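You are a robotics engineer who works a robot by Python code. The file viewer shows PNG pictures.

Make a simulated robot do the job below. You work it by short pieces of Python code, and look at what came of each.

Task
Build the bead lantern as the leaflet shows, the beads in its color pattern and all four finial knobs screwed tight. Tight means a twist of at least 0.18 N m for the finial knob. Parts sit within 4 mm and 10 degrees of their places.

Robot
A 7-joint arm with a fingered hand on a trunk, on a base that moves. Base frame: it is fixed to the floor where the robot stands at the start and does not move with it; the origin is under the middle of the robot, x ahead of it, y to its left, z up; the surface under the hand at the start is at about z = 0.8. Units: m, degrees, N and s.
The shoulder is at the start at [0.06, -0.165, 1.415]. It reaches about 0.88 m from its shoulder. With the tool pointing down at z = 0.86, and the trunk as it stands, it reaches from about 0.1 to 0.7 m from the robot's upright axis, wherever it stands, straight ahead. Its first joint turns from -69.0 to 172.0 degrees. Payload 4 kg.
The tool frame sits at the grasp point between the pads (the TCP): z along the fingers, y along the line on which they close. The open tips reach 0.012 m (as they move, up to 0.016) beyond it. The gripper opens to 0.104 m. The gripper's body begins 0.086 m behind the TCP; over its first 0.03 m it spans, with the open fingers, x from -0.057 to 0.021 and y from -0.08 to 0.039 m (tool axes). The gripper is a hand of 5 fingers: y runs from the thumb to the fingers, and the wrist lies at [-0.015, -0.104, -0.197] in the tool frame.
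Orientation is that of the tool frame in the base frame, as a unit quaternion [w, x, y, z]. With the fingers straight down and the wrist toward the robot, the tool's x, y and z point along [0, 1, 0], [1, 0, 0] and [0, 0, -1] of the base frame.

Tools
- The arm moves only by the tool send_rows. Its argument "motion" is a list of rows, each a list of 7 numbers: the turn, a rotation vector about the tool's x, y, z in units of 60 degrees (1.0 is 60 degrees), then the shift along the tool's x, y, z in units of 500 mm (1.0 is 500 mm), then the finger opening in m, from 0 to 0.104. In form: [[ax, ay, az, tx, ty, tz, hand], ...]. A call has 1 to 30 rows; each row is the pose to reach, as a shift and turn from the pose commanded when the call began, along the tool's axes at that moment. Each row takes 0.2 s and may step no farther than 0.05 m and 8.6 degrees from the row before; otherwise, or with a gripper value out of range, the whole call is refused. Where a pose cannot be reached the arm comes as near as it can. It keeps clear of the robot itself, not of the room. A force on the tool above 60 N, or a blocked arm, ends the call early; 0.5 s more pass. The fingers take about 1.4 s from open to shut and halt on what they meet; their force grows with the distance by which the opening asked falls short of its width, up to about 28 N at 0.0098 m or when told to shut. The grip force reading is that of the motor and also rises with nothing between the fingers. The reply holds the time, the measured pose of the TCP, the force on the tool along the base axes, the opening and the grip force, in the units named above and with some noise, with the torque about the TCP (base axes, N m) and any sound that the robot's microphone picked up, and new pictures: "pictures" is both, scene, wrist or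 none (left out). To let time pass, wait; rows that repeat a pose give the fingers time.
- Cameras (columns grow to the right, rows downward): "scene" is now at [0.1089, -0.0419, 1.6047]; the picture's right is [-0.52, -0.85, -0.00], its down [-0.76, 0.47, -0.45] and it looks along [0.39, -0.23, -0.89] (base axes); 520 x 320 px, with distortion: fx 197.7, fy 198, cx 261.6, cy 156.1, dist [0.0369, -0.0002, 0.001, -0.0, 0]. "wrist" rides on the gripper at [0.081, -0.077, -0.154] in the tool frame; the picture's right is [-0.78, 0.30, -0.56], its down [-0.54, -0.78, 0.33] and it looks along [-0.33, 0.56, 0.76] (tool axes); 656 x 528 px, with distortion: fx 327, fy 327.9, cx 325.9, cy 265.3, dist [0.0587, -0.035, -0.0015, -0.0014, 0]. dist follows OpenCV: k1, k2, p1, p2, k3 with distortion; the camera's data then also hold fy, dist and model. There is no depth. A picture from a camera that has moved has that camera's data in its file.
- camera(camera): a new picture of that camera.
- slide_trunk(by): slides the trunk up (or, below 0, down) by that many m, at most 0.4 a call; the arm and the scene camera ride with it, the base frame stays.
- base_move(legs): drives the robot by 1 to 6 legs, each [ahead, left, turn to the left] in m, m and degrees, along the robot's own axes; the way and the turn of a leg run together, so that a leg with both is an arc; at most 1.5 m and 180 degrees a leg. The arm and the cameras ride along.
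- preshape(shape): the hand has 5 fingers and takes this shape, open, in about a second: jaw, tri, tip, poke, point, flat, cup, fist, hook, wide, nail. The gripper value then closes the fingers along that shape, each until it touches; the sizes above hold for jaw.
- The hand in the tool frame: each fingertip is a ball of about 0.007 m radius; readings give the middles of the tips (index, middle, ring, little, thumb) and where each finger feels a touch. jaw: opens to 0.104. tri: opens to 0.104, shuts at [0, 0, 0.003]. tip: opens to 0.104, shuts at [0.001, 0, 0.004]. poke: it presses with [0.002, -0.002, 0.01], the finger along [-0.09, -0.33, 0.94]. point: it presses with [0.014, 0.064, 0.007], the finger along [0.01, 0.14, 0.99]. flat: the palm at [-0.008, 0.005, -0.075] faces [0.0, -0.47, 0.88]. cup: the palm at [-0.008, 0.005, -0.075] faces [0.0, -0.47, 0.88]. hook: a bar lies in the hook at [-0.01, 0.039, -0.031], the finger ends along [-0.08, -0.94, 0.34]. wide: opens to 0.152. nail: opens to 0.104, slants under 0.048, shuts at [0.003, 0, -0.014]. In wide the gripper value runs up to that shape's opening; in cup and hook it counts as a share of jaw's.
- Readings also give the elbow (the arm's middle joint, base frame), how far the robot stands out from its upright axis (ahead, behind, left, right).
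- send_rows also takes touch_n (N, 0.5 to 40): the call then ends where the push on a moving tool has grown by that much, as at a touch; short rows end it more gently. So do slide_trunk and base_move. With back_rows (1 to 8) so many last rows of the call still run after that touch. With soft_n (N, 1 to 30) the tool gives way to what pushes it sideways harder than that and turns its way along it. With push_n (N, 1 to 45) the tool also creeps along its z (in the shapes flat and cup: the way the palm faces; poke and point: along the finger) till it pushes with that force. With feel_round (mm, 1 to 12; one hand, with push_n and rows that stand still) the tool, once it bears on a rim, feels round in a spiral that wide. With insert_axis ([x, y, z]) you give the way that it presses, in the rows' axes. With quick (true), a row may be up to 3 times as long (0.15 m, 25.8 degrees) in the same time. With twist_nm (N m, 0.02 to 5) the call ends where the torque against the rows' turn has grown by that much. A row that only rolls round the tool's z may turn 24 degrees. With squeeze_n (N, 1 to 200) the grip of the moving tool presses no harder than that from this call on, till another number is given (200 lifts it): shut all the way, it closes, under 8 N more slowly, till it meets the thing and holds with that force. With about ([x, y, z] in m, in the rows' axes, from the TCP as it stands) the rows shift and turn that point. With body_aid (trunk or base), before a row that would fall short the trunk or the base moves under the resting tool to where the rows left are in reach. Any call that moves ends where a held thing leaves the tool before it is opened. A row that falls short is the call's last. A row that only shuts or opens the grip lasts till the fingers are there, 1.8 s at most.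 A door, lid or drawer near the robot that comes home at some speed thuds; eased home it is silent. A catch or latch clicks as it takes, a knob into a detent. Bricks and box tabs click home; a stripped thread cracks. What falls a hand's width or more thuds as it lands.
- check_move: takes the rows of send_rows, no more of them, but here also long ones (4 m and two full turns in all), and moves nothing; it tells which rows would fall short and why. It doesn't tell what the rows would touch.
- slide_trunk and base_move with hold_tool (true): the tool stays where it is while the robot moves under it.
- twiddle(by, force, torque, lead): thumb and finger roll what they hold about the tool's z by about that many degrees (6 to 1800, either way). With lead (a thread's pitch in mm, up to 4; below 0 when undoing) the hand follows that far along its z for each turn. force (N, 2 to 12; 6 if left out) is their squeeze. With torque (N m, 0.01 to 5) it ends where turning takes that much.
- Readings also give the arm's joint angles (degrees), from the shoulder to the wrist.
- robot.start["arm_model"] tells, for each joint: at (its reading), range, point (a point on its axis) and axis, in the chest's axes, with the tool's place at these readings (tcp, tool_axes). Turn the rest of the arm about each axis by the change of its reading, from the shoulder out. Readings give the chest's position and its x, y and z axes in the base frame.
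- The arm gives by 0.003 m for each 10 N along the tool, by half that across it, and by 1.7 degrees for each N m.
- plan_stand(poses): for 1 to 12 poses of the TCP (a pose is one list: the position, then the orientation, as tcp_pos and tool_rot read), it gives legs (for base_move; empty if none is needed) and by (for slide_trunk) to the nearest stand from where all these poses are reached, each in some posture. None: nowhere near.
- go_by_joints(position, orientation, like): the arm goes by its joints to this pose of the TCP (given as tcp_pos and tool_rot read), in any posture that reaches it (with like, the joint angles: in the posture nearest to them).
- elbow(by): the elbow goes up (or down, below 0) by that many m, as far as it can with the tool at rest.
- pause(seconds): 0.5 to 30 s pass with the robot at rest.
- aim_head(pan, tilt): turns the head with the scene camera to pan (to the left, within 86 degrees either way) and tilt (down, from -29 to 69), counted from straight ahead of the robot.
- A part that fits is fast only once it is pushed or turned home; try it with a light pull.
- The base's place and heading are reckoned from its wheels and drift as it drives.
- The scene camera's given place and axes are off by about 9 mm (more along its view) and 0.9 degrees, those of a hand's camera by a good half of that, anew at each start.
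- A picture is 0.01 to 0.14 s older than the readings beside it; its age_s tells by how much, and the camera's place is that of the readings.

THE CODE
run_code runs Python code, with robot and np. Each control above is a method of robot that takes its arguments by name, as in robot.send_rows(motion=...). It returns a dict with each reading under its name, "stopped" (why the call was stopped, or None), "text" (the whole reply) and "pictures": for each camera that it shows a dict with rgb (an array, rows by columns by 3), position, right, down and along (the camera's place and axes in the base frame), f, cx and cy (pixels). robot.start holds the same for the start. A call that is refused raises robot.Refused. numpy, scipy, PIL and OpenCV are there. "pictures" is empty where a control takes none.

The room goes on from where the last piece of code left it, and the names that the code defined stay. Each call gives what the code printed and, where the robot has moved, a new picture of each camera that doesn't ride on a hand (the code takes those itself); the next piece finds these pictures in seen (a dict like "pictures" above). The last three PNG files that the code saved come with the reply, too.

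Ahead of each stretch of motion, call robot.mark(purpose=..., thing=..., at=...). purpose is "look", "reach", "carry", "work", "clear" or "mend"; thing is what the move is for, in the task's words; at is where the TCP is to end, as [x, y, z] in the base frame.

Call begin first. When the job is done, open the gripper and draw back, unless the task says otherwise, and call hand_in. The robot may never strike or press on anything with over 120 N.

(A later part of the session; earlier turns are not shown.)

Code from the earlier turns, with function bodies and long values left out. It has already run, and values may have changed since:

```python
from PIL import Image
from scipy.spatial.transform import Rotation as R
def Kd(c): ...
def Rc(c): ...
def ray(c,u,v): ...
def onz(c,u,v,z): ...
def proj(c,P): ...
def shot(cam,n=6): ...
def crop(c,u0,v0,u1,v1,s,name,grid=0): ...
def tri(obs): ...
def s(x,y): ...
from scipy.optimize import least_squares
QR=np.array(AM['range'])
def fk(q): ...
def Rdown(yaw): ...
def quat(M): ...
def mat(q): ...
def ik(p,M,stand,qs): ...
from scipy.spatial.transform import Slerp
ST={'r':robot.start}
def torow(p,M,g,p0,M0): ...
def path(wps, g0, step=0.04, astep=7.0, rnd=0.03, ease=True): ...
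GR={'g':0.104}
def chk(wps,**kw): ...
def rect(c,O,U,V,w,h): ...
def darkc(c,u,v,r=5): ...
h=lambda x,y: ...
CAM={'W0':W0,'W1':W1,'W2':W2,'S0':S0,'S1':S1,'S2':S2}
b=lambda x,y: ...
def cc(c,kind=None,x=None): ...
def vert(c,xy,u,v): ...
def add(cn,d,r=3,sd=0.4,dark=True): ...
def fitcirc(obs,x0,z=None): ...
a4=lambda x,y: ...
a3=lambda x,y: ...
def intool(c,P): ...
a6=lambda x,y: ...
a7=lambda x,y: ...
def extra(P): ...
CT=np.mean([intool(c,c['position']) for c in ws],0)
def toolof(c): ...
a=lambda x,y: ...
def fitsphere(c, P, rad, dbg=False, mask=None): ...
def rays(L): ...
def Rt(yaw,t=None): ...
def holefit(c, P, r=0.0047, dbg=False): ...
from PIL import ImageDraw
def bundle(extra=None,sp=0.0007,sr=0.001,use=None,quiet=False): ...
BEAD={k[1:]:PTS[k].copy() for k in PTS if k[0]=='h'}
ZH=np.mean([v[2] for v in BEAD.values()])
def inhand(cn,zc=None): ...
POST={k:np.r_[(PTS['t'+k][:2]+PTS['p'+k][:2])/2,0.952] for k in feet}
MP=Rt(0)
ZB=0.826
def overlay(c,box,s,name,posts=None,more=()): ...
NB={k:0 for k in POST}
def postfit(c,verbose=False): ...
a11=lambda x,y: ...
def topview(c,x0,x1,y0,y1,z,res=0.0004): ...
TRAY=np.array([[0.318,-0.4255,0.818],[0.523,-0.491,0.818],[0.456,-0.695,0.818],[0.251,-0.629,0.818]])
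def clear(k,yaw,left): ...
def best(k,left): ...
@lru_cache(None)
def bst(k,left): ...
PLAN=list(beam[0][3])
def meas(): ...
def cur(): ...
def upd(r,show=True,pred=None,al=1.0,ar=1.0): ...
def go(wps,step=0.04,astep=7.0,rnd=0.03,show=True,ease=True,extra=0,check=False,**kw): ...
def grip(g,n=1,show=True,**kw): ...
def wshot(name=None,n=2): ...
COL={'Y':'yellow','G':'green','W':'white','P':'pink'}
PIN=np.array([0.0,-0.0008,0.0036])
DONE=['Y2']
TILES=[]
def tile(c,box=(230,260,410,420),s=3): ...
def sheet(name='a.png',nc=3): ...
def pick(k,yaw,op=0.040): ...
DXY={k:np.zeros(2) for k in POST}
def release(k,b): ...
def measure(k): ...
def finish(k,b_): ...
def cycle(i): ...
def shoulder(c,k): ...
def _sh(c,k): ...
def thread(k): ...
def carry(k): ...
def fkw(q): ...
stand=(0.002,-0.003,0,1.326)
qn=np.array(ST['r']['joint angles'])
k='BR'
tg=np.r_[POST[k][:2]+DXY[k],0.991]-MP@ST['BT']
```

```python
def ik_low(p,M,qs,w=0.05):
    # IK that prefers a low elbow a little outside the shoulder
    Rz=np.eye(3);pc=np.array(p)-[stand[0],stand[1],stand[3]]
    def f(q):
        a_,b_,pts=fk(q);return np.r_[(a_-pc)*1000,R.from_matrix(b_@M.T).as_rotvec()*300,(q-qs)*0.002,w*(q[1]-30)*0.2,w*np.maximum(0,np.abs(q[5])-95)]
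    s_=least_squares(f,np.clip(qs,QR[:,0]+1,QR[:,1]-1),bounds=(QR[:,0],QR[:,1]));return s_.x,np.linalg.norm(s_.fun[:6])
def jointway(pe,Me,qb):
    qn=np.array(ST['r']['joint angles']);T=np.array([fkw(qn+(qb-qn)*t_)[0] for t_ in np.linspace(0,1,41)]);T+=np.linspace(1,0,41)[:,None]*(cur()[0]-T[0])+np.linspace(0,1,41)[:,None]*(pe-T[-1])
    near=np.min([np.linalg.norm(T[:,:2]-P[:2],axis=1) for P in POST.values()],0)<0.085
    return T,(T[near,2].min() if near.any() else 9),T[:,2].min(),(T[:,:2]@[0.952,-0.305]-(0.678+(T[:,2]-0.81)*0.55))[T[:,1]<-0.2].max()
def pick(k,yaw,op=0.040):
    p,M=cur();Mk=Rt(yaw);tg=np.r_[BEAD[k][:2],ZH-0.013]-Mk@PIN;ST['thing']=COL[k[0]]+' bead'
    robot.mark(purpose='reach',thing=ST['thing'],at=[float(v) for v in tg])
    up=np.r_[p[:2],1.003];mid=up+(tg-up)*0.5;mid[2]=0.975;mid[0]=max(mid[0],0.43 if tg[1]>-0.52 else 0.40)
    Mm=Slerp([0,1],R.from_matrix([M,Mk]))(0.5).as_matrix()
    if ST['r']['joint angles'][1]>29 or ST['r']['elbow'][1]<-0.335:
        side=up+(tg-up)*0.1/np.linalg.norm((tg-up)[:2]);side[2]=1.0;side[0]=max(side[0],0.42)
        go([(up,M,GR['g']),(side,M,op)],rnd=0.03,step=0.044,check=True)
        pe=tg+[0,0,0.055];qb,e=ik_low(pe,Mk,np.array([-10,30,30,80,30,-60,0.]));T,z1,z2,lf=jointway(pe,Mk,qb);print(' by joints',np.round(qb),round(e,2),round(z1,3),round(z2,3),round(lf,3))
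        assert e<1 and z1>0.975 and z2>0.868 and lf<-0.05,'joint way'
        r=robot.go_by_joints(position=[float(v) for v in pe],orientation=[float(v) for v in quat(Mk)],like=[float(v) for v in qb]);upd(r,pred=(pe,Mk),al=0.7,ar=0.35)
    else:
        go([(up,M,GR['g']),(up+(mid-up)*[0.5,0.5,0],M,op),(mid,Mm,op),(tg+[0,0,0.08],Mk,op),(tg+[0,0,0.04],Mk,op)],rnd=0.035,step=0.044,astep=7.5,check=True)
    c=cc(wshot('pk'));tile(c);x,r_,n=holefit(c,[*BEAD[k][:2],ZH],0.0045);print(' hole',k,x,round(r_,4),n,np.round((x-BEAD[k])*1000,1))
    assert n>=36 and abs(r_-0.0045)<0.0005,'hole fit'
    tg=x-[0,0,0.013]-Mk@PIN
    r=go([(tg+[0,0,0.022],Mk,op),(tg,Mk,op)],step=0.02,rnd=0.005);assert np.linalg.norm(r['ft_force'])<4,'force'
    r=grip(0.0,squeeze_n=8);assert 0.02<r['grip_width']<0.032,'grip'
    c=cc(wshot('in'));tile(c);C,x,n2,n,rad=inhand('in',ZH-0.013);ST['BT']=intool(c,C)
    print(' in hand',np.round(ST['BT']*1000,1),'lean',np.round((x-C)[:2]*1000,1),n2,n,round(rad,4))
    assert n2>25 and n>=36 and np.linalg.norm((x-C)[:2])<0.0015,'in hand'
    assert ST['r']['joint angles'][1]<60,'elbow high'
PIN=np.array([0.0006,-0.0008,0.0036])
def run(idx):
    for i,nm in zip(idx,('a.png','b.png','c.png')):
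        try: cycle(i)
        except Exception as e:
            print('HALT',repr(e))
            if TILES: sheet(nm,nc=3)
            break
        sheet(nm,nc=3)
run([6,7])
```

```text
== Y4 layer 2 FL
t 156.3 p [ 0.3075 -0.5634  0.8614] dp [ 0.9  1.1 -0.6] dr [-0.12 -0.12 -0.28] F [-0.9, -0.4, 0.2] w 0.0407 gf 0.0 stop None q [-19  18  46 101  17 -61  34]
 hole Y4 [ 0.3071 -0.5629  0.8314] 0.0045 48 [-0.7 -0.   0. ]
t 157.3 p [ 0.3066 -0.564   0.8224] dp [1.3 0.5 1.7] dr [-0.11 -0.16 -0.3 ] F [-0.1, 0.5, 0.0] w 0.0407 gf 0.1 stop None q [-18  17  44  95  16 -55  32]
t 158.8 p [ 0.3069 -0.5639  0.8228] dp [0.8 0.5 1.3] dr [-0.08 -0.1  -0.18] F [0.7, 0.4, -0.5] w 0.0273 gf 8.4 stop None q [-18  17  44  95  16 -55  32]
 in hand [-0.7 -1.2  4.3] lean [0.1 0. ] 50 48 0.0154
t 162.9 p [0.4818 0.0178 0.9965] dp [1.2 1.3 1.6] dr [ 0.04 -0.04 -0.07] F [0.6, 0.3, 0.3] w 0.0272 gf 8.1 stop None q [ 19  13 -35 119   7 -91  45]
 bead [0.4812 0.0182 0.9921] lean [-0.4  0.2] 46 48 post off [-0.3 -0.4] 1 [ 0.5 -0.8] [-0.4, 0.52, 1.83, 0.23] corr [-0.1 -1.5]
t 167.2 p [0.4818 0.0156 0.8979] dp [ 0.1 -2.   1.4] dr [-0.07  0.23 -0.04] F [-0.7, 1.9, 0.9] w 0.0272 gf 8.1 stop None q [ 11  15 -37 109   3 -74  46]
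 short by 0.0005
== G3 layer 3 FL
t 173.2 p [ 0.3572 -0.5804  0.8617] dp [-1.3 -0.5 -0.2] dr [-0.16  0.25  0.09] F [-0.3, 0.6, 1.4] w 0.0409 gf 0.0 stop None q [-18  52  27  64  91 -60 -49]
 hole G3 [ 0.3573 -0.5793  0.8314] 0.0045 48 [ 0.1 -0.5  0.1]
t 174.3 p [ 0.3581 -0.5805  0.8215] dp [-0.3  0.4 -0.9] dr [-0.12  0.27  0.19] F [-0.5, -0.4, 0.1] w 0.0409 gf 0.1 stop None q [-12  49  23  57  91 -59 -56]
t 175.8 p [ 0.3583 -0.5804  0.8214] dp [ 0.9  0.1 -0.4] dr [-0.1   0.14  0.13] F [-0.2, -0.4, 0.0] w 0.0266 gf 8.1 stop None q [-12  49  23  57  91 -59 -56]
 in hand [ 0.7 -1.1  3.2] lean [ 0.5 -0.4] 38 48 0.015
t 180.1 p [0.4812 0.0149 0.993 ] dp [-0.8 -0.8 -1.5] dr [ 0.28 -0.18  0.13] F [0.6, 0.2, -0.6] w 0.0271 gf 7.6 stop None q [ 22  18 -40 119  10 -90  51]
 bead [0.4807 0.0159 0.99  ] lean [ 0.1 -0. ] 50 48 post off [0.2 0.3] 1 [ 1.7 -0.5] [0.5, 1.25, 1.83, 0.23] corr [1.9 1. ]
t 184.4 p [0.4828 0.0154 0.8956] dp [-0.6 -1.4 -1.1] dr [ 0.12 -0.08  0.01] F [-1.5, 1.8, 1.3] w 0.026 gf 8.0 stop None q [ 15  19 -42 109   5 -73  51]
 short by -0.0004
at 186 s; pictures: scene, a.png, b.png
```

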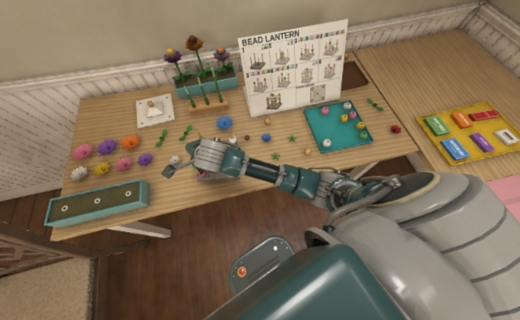

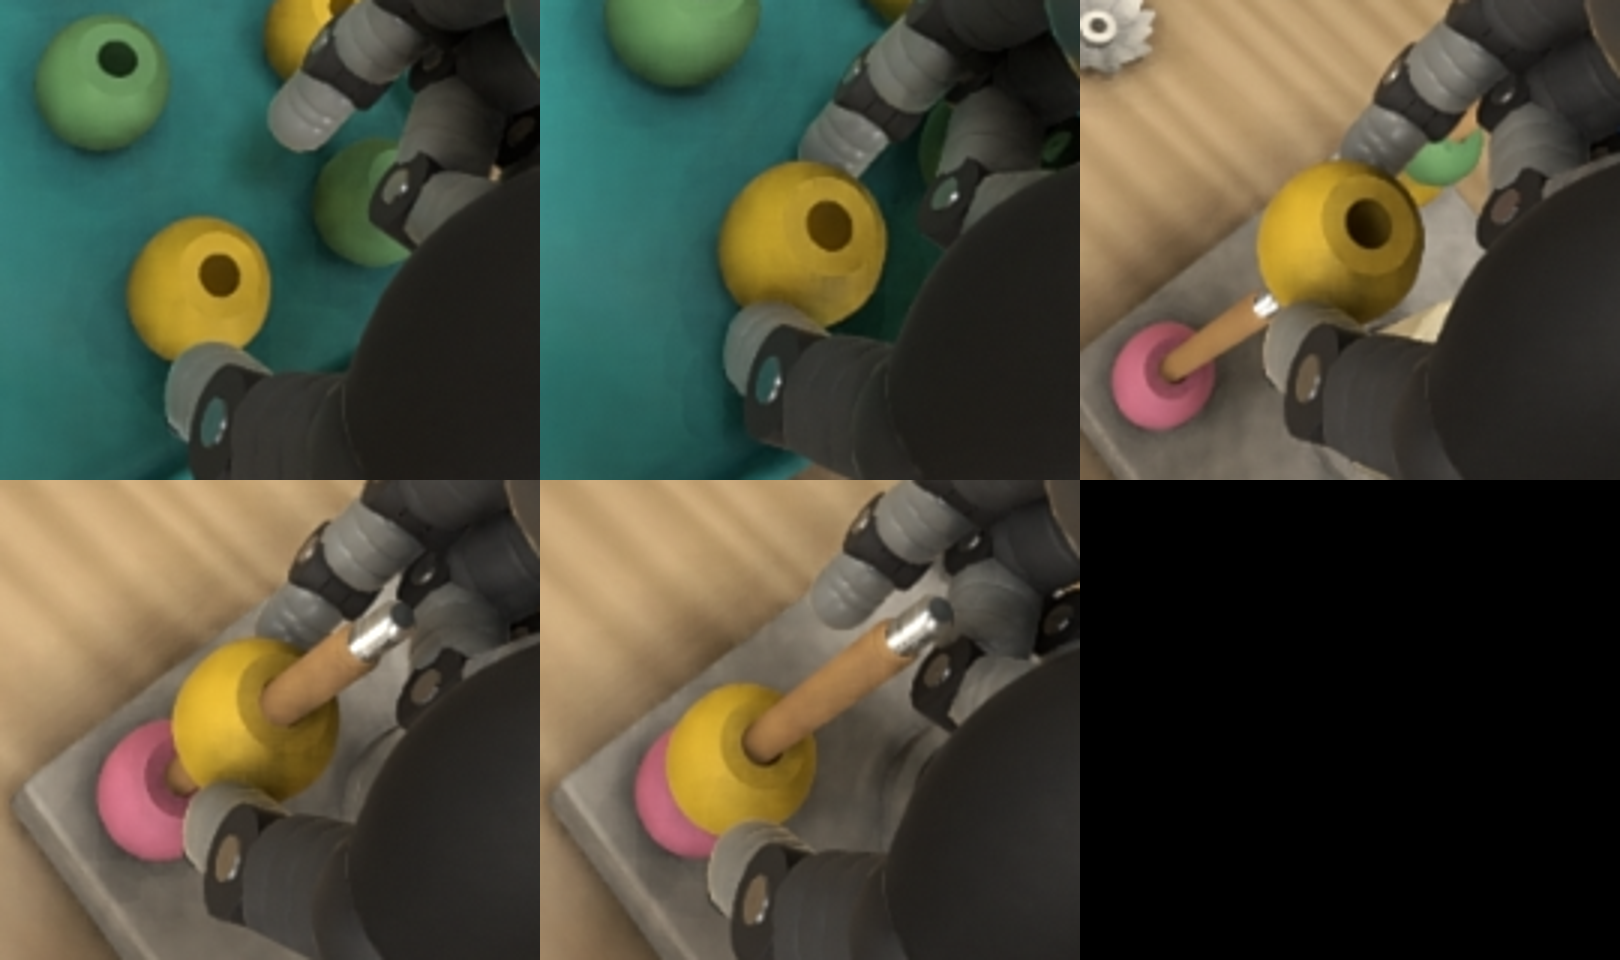

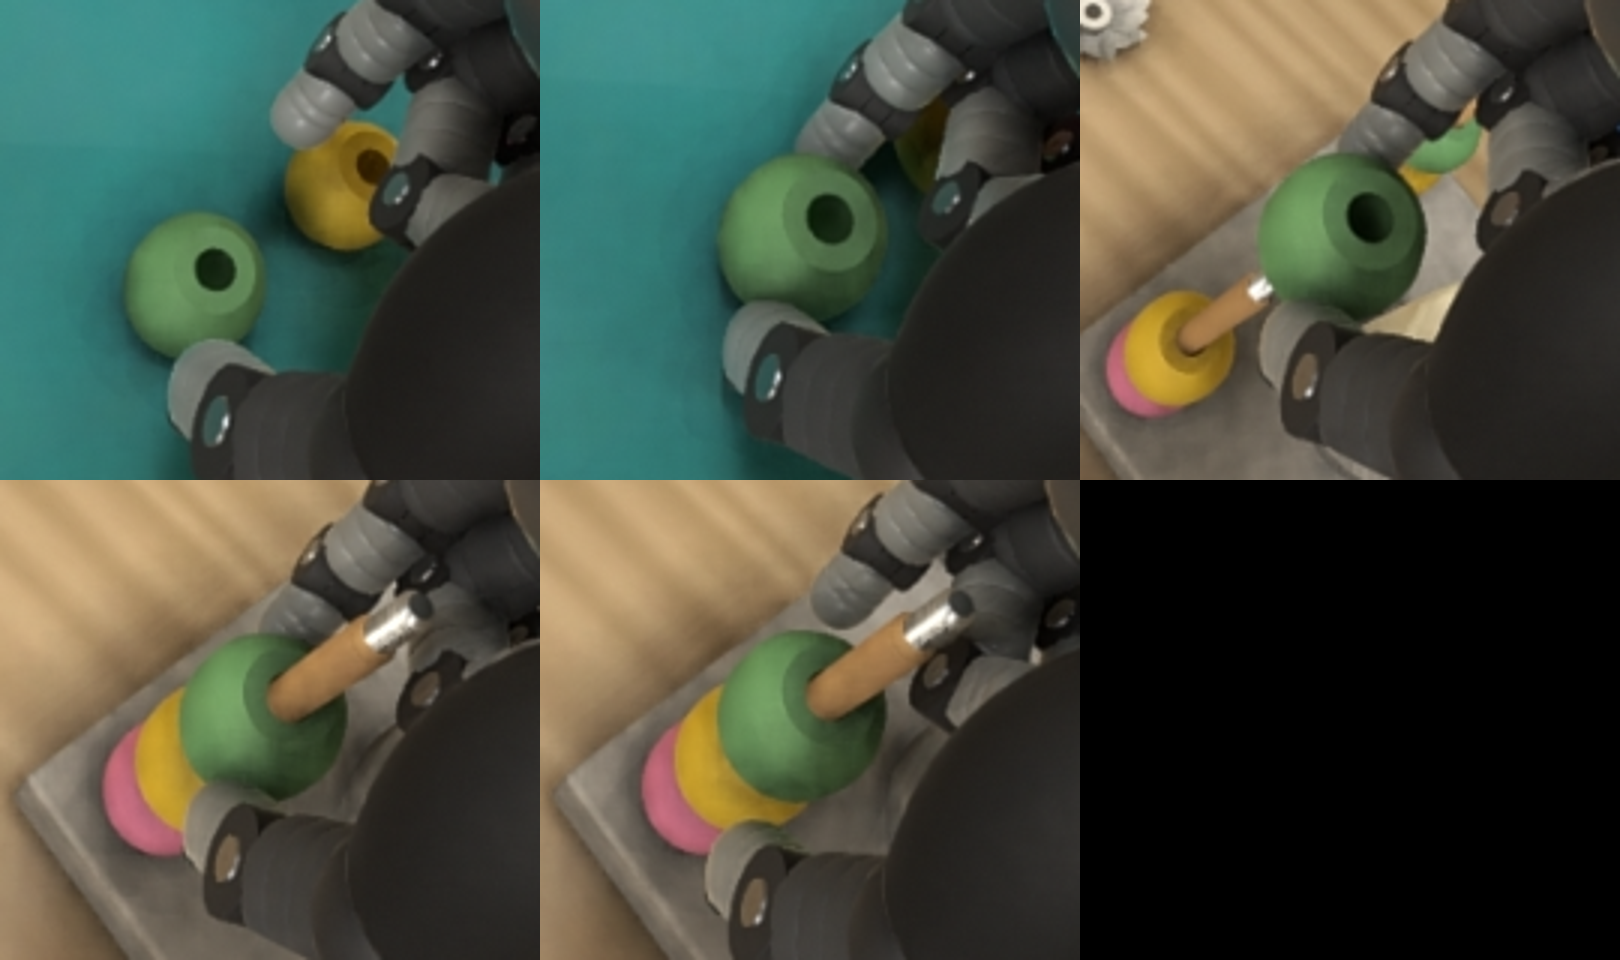

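```python
def shoulder(c,k):
    d_,i_=_sh(c,k);v=POST[k][:2]-c['position'][:2];return d_+{'FL':-0.0003,'BL':0.0002,'BR':0.0002,'FR':0.0002}[k]*v/np.linalg.norm(v),i_
run([8,9])
```

```text
== Y1 layer 3 FR
t 190.6 p [ 0.3975 -0.6058  0.8615] dp [-0.1 -0.2 -0.5] dr [-0.32  0.05 -0.03] F [0.0, 0.2, -0.3] w 0.0402 gf 0.1 stop None q [-16  56  18  64  88 -45 -28]
 hole Y1 [ 0.3959 -0.6051  0.8314] 0.0045 48 [-1.2 -0.9 -0.3]
t 192.4 p [ 0.3963 -0.6064  0.8218] dp [-0.1  0.7  0. ] dr [-0.37  0.04  0.02] F [0.1, 0.7, 0.2] w 0.0402 gf 0.0 stop None q [-10  52  15  57  89 -44 -35]
t 193.9 p [ 0.3963 -0.6063  0.8218] dp [ 0.1  0.3 -0.1] dr [-0.23  0.03  0.02] F [0.3, -0.2, -0.6] w 0.0264 gf 8.5 stop None q [-10  52  15  57  89 -44 -35]
 in hand [ 0.4 -2.3  3.5] lean [ 0.4 -0.5] 43 48 0.0151
t 198.2 p [ 0.427  -0.085   0.9945] dp [-1.1  0.5  0.1] dr [-0.02  0.13 -0.06] F [-0.4, -0.7, 0.0] w 0.026 gf 7.8 stop None q [ 12  39 -32 133  21 -83  54]
 bead [ 0.4252 -0.0842  0.9911] lean [ 0.2 -0.1] 40 48 post off [-0.2 -0.3] 1 [ 0.2 -0.6] [-0.4, 0.36, 1.86, 0.21] corr [ 0.7 -0.7]
t 202.6 p [ 0.4278 -0.0859  0.8964] dp [ 0.  -0.7 -0. ] dr [-0.01  0.12 -0.05] F [-0.5, 1.1, 1.2] w 0.026 gf 7.9 stop None q [  4  37 -35 122  12 -66  53]
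 short by -0.0
== P1 layer 3 BR
t 205.9 p [ 0.437  -0.1857  0.9999] dp [-0.1  0.1 -0.2] dr [-0.01  0.07 -0.06] F [-0.8, 0.1, -0.2] w 0.0412 gf 0.1 stop None q [  3  56 -18 131  37 -69  49]
 by joints [  8.  28.  21.  81.  -6. -73.  70.] 0.0 9 0.877 -0.092
t 208.0 p [ 0.4724 -0.562   0.8773] dp [1.2 0.8 0.8] dr [ 0.18  0.05 -0.17] F [-0.7, 0.1, 0.3] w 0.0412 gf 0.0 stop None q [  8  27  22  82  -7 -74  69]
 hole P1 [ 0.4728 -0.5619  0.8314] 0.0044 48 [-0.1 -0.2 -0.9]
t 209.4 p [ 0.4714 -0.5624  0.8218] dp [-0.4  1.  -0.2] dr [ 0.14  0.   -0.13] F [-0.7, -0.5, 0.1] w 0.0412 gf 0.2 stop None q [  8  25  21  74 -10 -65  72]
t 210.9 p [ 0.4713 -0.5623  0.8218] dp [-0.3  0.5  0.1] dr [ 0.08  0.   -0.09] F [0.8, 1.3, -0.6] w 0.027 gf 8.0 stop None q [  8  25  21  74 -10 -65  72]
 in hand [ 0.4 -1.4  3.5] lean [-0.2 -0.4] 42 48 0.0154
t 214.4 p [ 0.5288 -0.1419  0.9926] dp [ 0.2 -1.3 -2.6] dr [ 0.18 -0.26  0.  ] F [-1.2, -0.2, 0.8] w 0.0272 gf 8.2 stop None q [ 15  24 -12 114  26 -84  27]
 bead [ 0.5279 -0.1402  0.9892] lean [ 0.6 -0.3] 45 48 post off [0. 0.] 0 [ 0.6 -0. ] [0.3, 0.3, 1.87, 0.23] corr [-0.3  0.2]
t 218.6 p [ 0.5287 -0.1415  0.8968] dp [0.5 0.4 1.2] dr [ 0.06 -0.14  0.1 ] F [0.2, -1.9, 1.6] w 0.0263 gf 8.1 stop None q [  8  22 -14 105  22 -68  24]
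 short by 0.0004
at 220 s; pictures: scene, a.png, b.png
```

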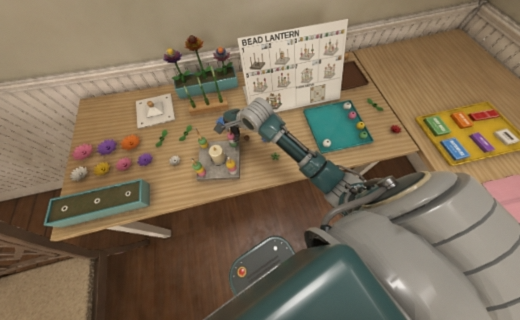

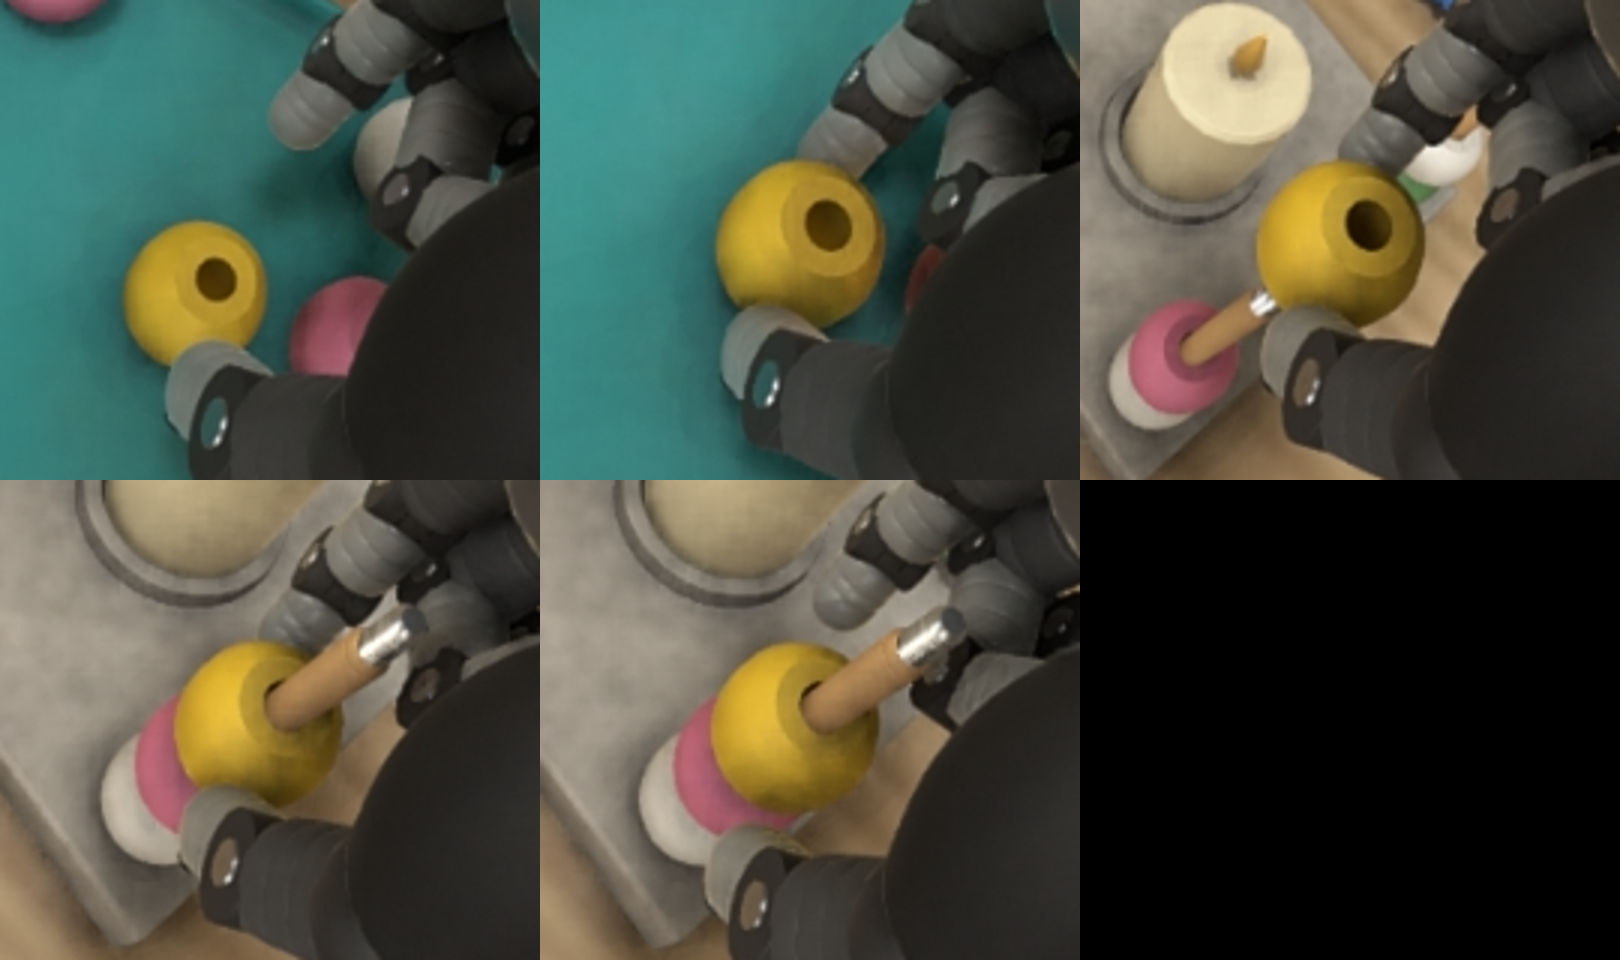

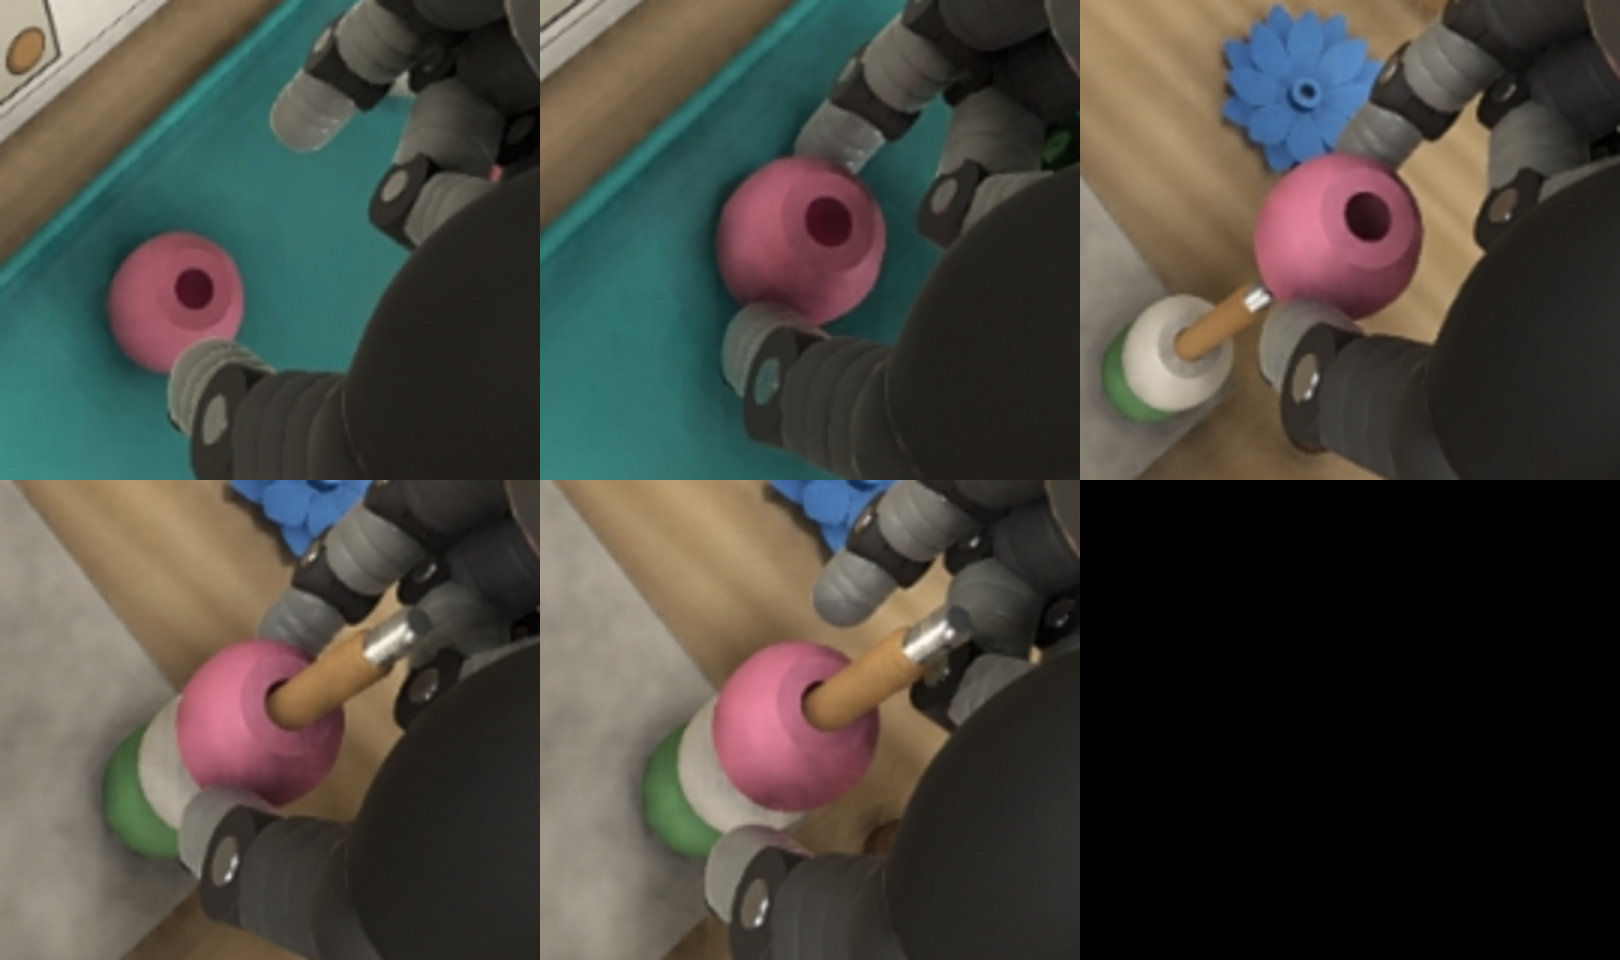

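```python
def hover(k,yaw,op=0.040):
    p,M=cur();Mk=Rt(yaw);tg=np.r_[BEAD[k][:2],ZH-0.013]-Mk@PIN;ST['thing']=COL[k[0]]+' bead'
    robot.mark(purpose='reach',thing=ST['thing'],at=[float(v) for v in tg])
    up=np.r_[p[:2],1.003];mid=up+(tg-up)*0.5;mid[2]=0.975;mid[0]=max(mid[0],0.43 if tg[1]>-0.52 else 0.40)
    Mm=Slerp([0,1],R.from_matrix([M,Mk]))(0.5).as_matrix()
    if ST['r']['joint angles'][1]>29 or ST['r']['elbow'][1]<-0.335:
        side=up+(tg-up)*0.08/np.linalg.norm((tg-up)[:2]);side[2]=0.995;side[0]=max(side[0],0.44)
        go([(up,M,GR['g']),(side,M,op)],rnd=0.03,step=0.044,check=True)
        pe=tg+[0,0,0.055];qb,e=ik_low(pe,Mk,np.array([-10,30,30,80,30,-60,0.]));T,z1,z2,lf=jointway(pe,Mk,qb);print(' by joints',np.round(qb),round(e,2),round(z1,3),round(z2,3),round(lf,3))
        assert e<1 and z1>0.975 and z2>0.868 and lf<-0.05,'joint way'
        r=robot.go_by_joints(position=[float(v) for v in pe],orientation=[float(v) for v in quat(Mk)],like=[float(v) for v in qb]);upd(r,pred=(pe,Mk),al=0.7,ar=0.35)
    else:
        go([(up,M,GR['g']),(up+(mid-up)*[0.5,0.5,0],M,op),(mid,Mm,op),(tg+[0,0,0.08],Mk,op),(tg+[0,0,0.04],Mk,op)],rnd=0.035,step=0.044,astep=7.5,check=True)
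    c=cc(wshot('pk'));tile(c);x,r_,n=holefit(c,[*BEAD[k][:2],ZH],0.0045);print(' hole',k,x,round(r_,4),n,np.round((x-BEAD[k])*1000,1))
    assert n>=36 and abs(r_-0.0045)<0.0005,'hole fit'
    ST['hole']=x
def grasp(k,yaw,op=0.040,**kw):
    Mk=Rt(yaw);tg=ST['hole']-[0,0,0.013]-Mk@PIN
    r=go([(tg+[0,0,0.022],Mk,op),(tg,Mk,op)],step=0.02,rnd=0.005,**kw);assert np.linalg.norm(r['ft_force'])<4 and not r['stopped'],'force'
    r=grip(0.0,squeeze_n=8);assert 0.02<r['grip_width']<0.032,'grip'
    c=cc(wshot('in'));tile(c);C,x,n2,n,rad=inhand('in',ZH-0.013);ST['BT']=intool(c,C)
    print(' in hand',np.round(ST['BT']*1000,1),'lean',np.round((x-C)[:2]*1000,1),n2,n,round(rad,4))
    assert n2>25 and n>=36 and np.linalg.norm((x-C)[:2])<0.0015,'in hand'
    assert ST['r']['joint angles'][1]<60,'elbow high'
def pick(k,yaw,op=0.040): hover(k,yaw,op);grasp(k,yaw,op)
def rimview(k,yaw,op,name):
    c=cc(CAM['pk']);x=ST['hole'];im=Image.fromarray(topview(c,x[0]-0.07,x[0]+0.07,x[1]-0.07,x[1]+0.07,0.817,0.00015));d=ImageDraw.Draw(im)
    xy=lambda P:((x[1]+0.07-P[1])/0.00015,(x[0]+0.07-P[0])/0.00015)
    d.line([xy(P) for P in list(TRAY)+[TRAY[0]]],fill=(255,0,0))
    y=np.array([np.cos(np.radians(yaw)),np.sin(np.radians(yaw))])
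    for P,r_ in ((x[:2],0.0155),(x[:2]+y*(op/2+0.0072),0.0072),(x[:2]-y*(op/2+0.0072),0.0072)):
        u,v=xy(P);r_/=0.00015;d.ellipse([u-r_,v-r_,u+r_,v+r_],outline=(255,255,0))
    im.save(name)
hover('W1',-66,0.037);rimview('W1',-66,0.037,'b.png');crop(CAM['pk'],150,200,450,480,4,'a.png',50)
```

```text
t 224.4 p [ 0.439  -0.6623  0.8609] dp [-1.1 -1.  -1.3] dr [0.11 0.13 0.3 ] F [0.3, -0.5, -0.3] w 0.0379 gf 0.1 stop None q [  5  38  30  65  19 -53  35]
 hole W1 [ 0.44   -0.6599  0.8314] 0.0045 48 [-0.6  0.4 -0.4]
at 224 s; pictures: scene, b.png, a.png
```

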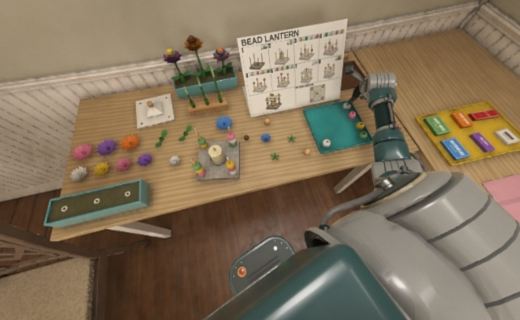

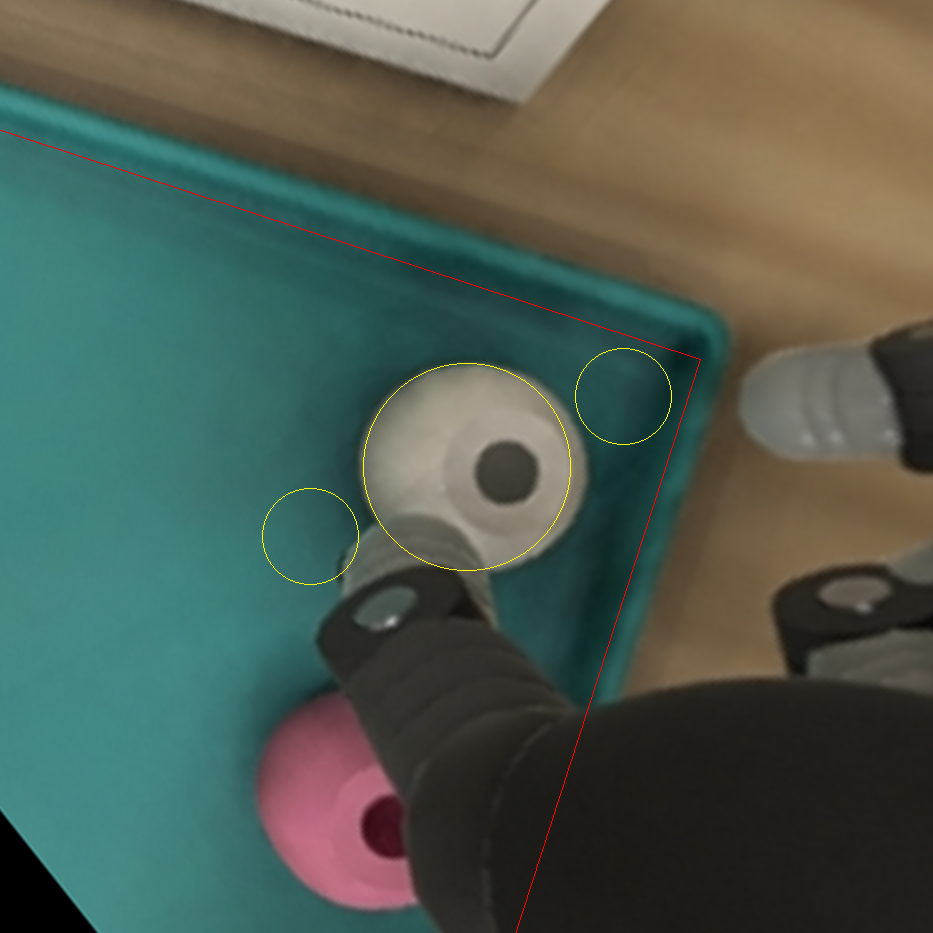

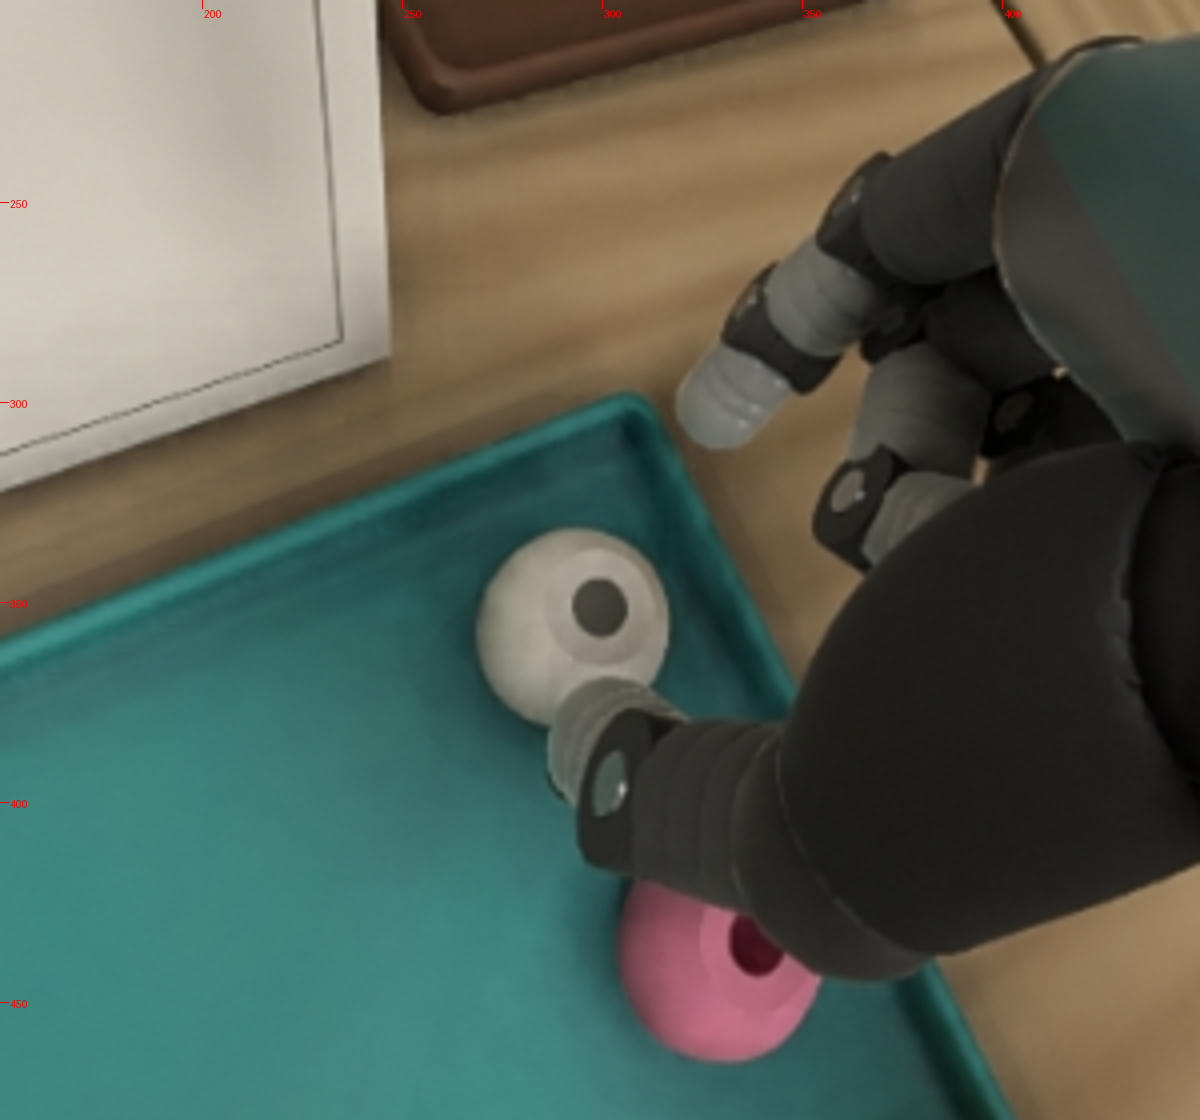

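```python
Wcorner=CAM['pk'];crop(Wcorner,0,0,656,528,2,'b.png',50)
try:
    grasp('W1',-61,0.037);carry('BL');finish('BL','W1')
except Exception as e: print('HALT',repr(e))
sheet()
```

```text
t 225.3 p [ 0.4393 -0.6609  0.8219] dp [0.4 0.8 0.2] dr [0.13 0.15 0.01] F [1.2, 0.4, 0.6] w 0.0379 gf 0.1 stop None q [  6  38  28  57  25 -45  27]
t 226.6 p [ 0.4393 -0.6608  0.8219] dp [-0.1  0.5  0.1] dr [-0.02  0.2   0.09] F [0.5, -0.1, 0.7] w 0.0263 gf 7.9 stop None q [  6  38  28  57  25 -45  27]
 in hand [-1.   1.1  3.4] lean [ 0.  -0.2] 46 48 0.0155
t 230.9 p [ 0.5814 -0.036   0.9941] dp [-0.6  1.9 -0.5] dr [-0.17 -0.05 -0.01] F [0.0, -0.1, 0.0] w 0.0264 gf 7.7 stop None q [ 27  13 -25 103  15 -83  33]
 bead [ 0.5821 -0.0365  0.9906] lean [0.2 0. ] 34 48 post off [0. 0.] 0 [ 0.3 -1. ] [-0.7, 0.61, 1.76, 0.22] corr [ 0.7 -2.9]
t 235.2 p [ 0.5815 -0.0393  0.8967] dp [-1.6 -1.3  0.7] dr [-0.17 -0.07  0.02] F [-0.5, -0.3, 0.2] w 0.0274 gf 7.9 stop None q [ 20  13 -26  93  12 -68  32]
 short by 0.0002
at 237 s; pictures: scene, b.png, a.png
```

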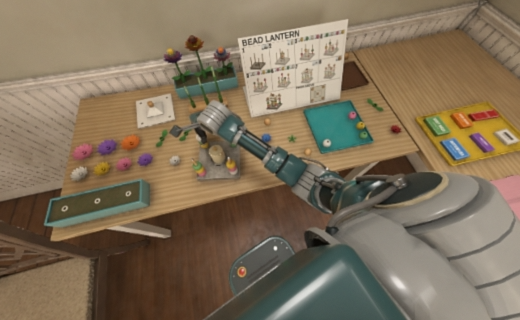

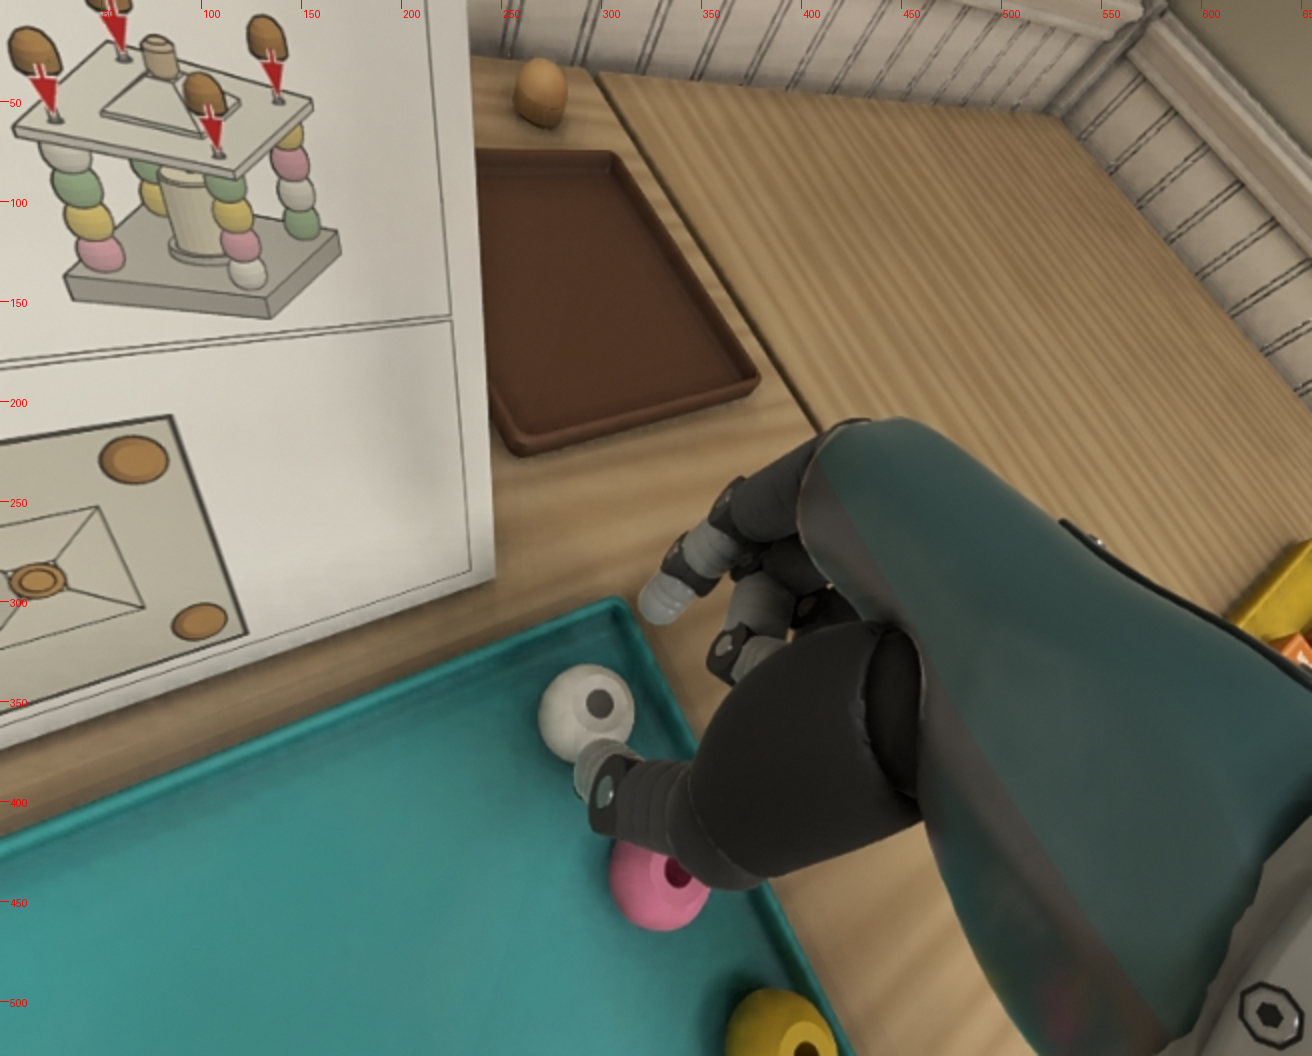

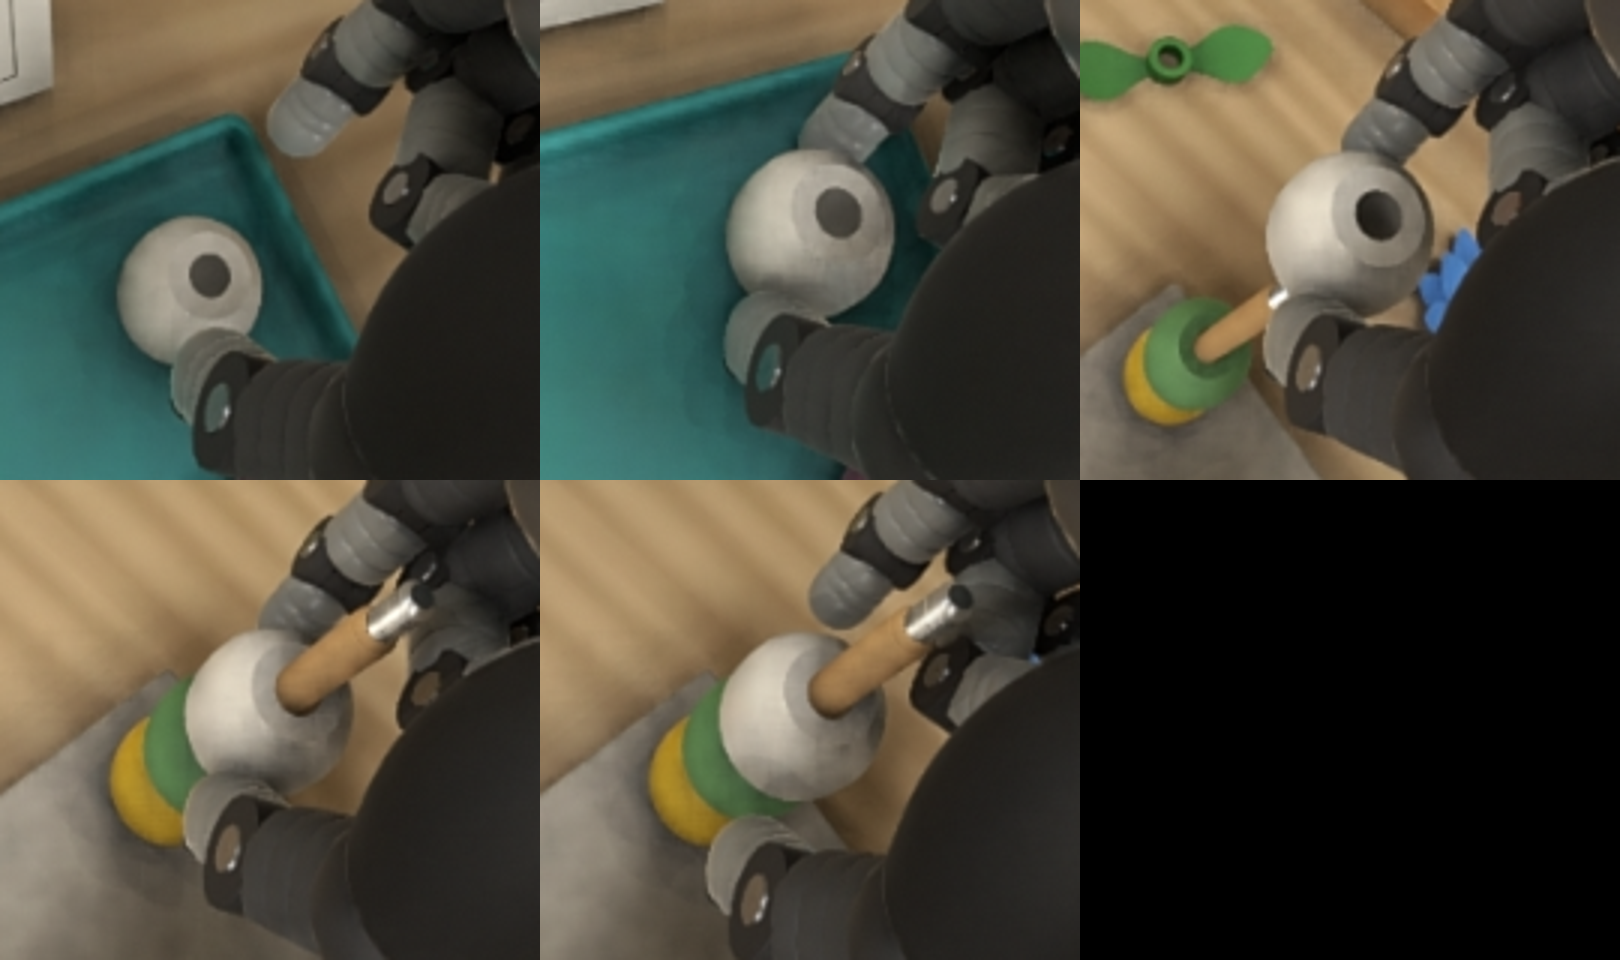

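```python
def thread(k):
    p,M=cur();t0=p+np.r_[ST['corr'],0];zc=ZB+0.0268*(NB[k]+0.5);ze=max(0.893,zc+0.0007)-(M@ST['BT'])[2]
    r=go([(t0-[0,0,0.012],M,0),(np.r_[t0[:2],ze],M,0)],step=0.012,rnd=0.002,ease=False,touch_n=6)
    tile(cc(wshot('th')));return r,cur()[0][2]-ze
def carry(k):
    p,M=cur();tg=np.r_[POST[k][:2]+DXY[k],0.991]-MP@ST['BT'];ST['endz']=max(0.897,ZB+0.0268*(NB[k]+0.5)+0.0045)
    robot.mark(purpose='carry',thing=ST['thing'],at=[float(tg[0]),float(tg[1]),ST['endz']])
    mid=p+(tg-p)*0.45;mid[2]=0.995;mid[0]=max(mid[0],0.43)
    Mm=Slerp([0,1],R.from_matrix([M,MP]))(0.55).as_matrix()
    r=go([(p+[0,0,0.075],M,0),(mid,Mm,0),(tg+[0,0,0.018],MP,0),(tg,MP,0)],rnd=0.035,step=0.044,astep=7.5,check=True)
    assert r['grip_width']>0.02 and not r['stopped']
    tile(cc(wshot('hv')));CAM['hv_%s%d'%(k,NB[k])]=CAM['hv'];measure(k)
left=set(BEAD)-set(DONE)
for k in left: print(k,[(y,round(clear(k,y,left)*1000,1)) for y in range(-75,31,15)])
PLAN[11]=('P2',-21,0)
run([11])
```

```text
Y3 [(-75, np.float64(-13.1)), (-60, np.float64(-8.6)), (-45, np.float64(-3.3)), (-30, np.float64(-6.2)), (-15, np.float64(-3.3)), (0, np.float64(1.1)), (15, np.float64(-5.2)), (30, np.float64(-10.5))]
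G4 [(-75, np.float64(-3.2)), (-60, np.float64(1.2)), (-45, np.float64(-3.3)), (-30, np.float64(-6.2)), (-15, np.float64(-3.3)), (0, np.float64(-1.2)), (15, np.float64(1.8)), (30, np.float64(-0.6))]
W4 [(-75, np.float64(-1.4)), (-60, np.float64(3.0)), (-45, np.float64(-0.3)), (-30, np.float64(-2.6)), (-15, np.float64(-3.2)), (0, np.float64(-1.9)), (15, np.float64(1.2)), (30, np.float64(1.3))]
P2 [(-75, np.float64(-3.0)), (-60, np.float64(1.5)), (-45, np.float64(7.2)), (-30, np.float64(10.7)), (-15, np.float64(6.8)), (0, np.float64(6.9)), (15, np.float64(4.9)), (30, np.float64(-0.4))]
== P2 layer 4 BL
t 241.0 p [ 0.391  -0.6455  0.8617] dp [-0.1  0.1 -0.2] dr [ 0.2  -0.21 -0.19] F [0.4, -0.3, 0.3] w 0.042 gf 0.0 stop None q [ -4  47  32  56  70 -56 -31]
 hole P2 [ 0.3897 -0.6446  0.8314] 0.0045 48 [-1.1 -0.6  0.1]
t 242.5 p [ 0.3903 -0.6461  0.8225] dp [ 0.9 -0.1  1.8] dr [ 0.18 -0.26 -0.2 ] F [0.0, 0.2, 0.3] w 0.042 gf 0.0 stop None q [  0  46  30  48  71 -53 -38]
t 244.0 p [ 0.3904 -0.6462  0.8228] dp [ 0.5 -0.1  1.2] dr [ 0.13 -0.17 -0.14] F [0.0, -1.0, 0.3] w 0.0259 gf 7.9 stop None q [  0  46  30  48  71 -53 -38]
 in hand [ 0.1 -2.5  4.5] lean [ 0.1 -0.3] 47 48 0.0153
t 248.9 p [ 0.5867 -0.0399  0.9959] dp [ 2.  -0.6  0.8] dr [0.12 0.21 0.39] F [0.9, 0.5, -0.5] w 0.024 gf 7.5 stop None q [ 29  16 -27 102  18 -82  36]
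 bead [ 0.5851 -0.0389  0.9915] lean [-0.7  0.1] 42 48 post off [0. 0.] 0 [ 0.2 -0.2] [0.0, 0.07, 1.78, 0.21] corr [-2.8  0.4]
t 252.2 p [ 0.5841 -0.0398  0.9249] dp [ 0.7 -0.7 -0.1] dr [0.03 0.11 0.26] F [-0.4, 0.3, -0.4] w 0.0241 gf 8.0 stop None q [ 24  15 -29  96  15 -71  35]
 short by -0.0
at 254 s; pictures: scene, a.png
```

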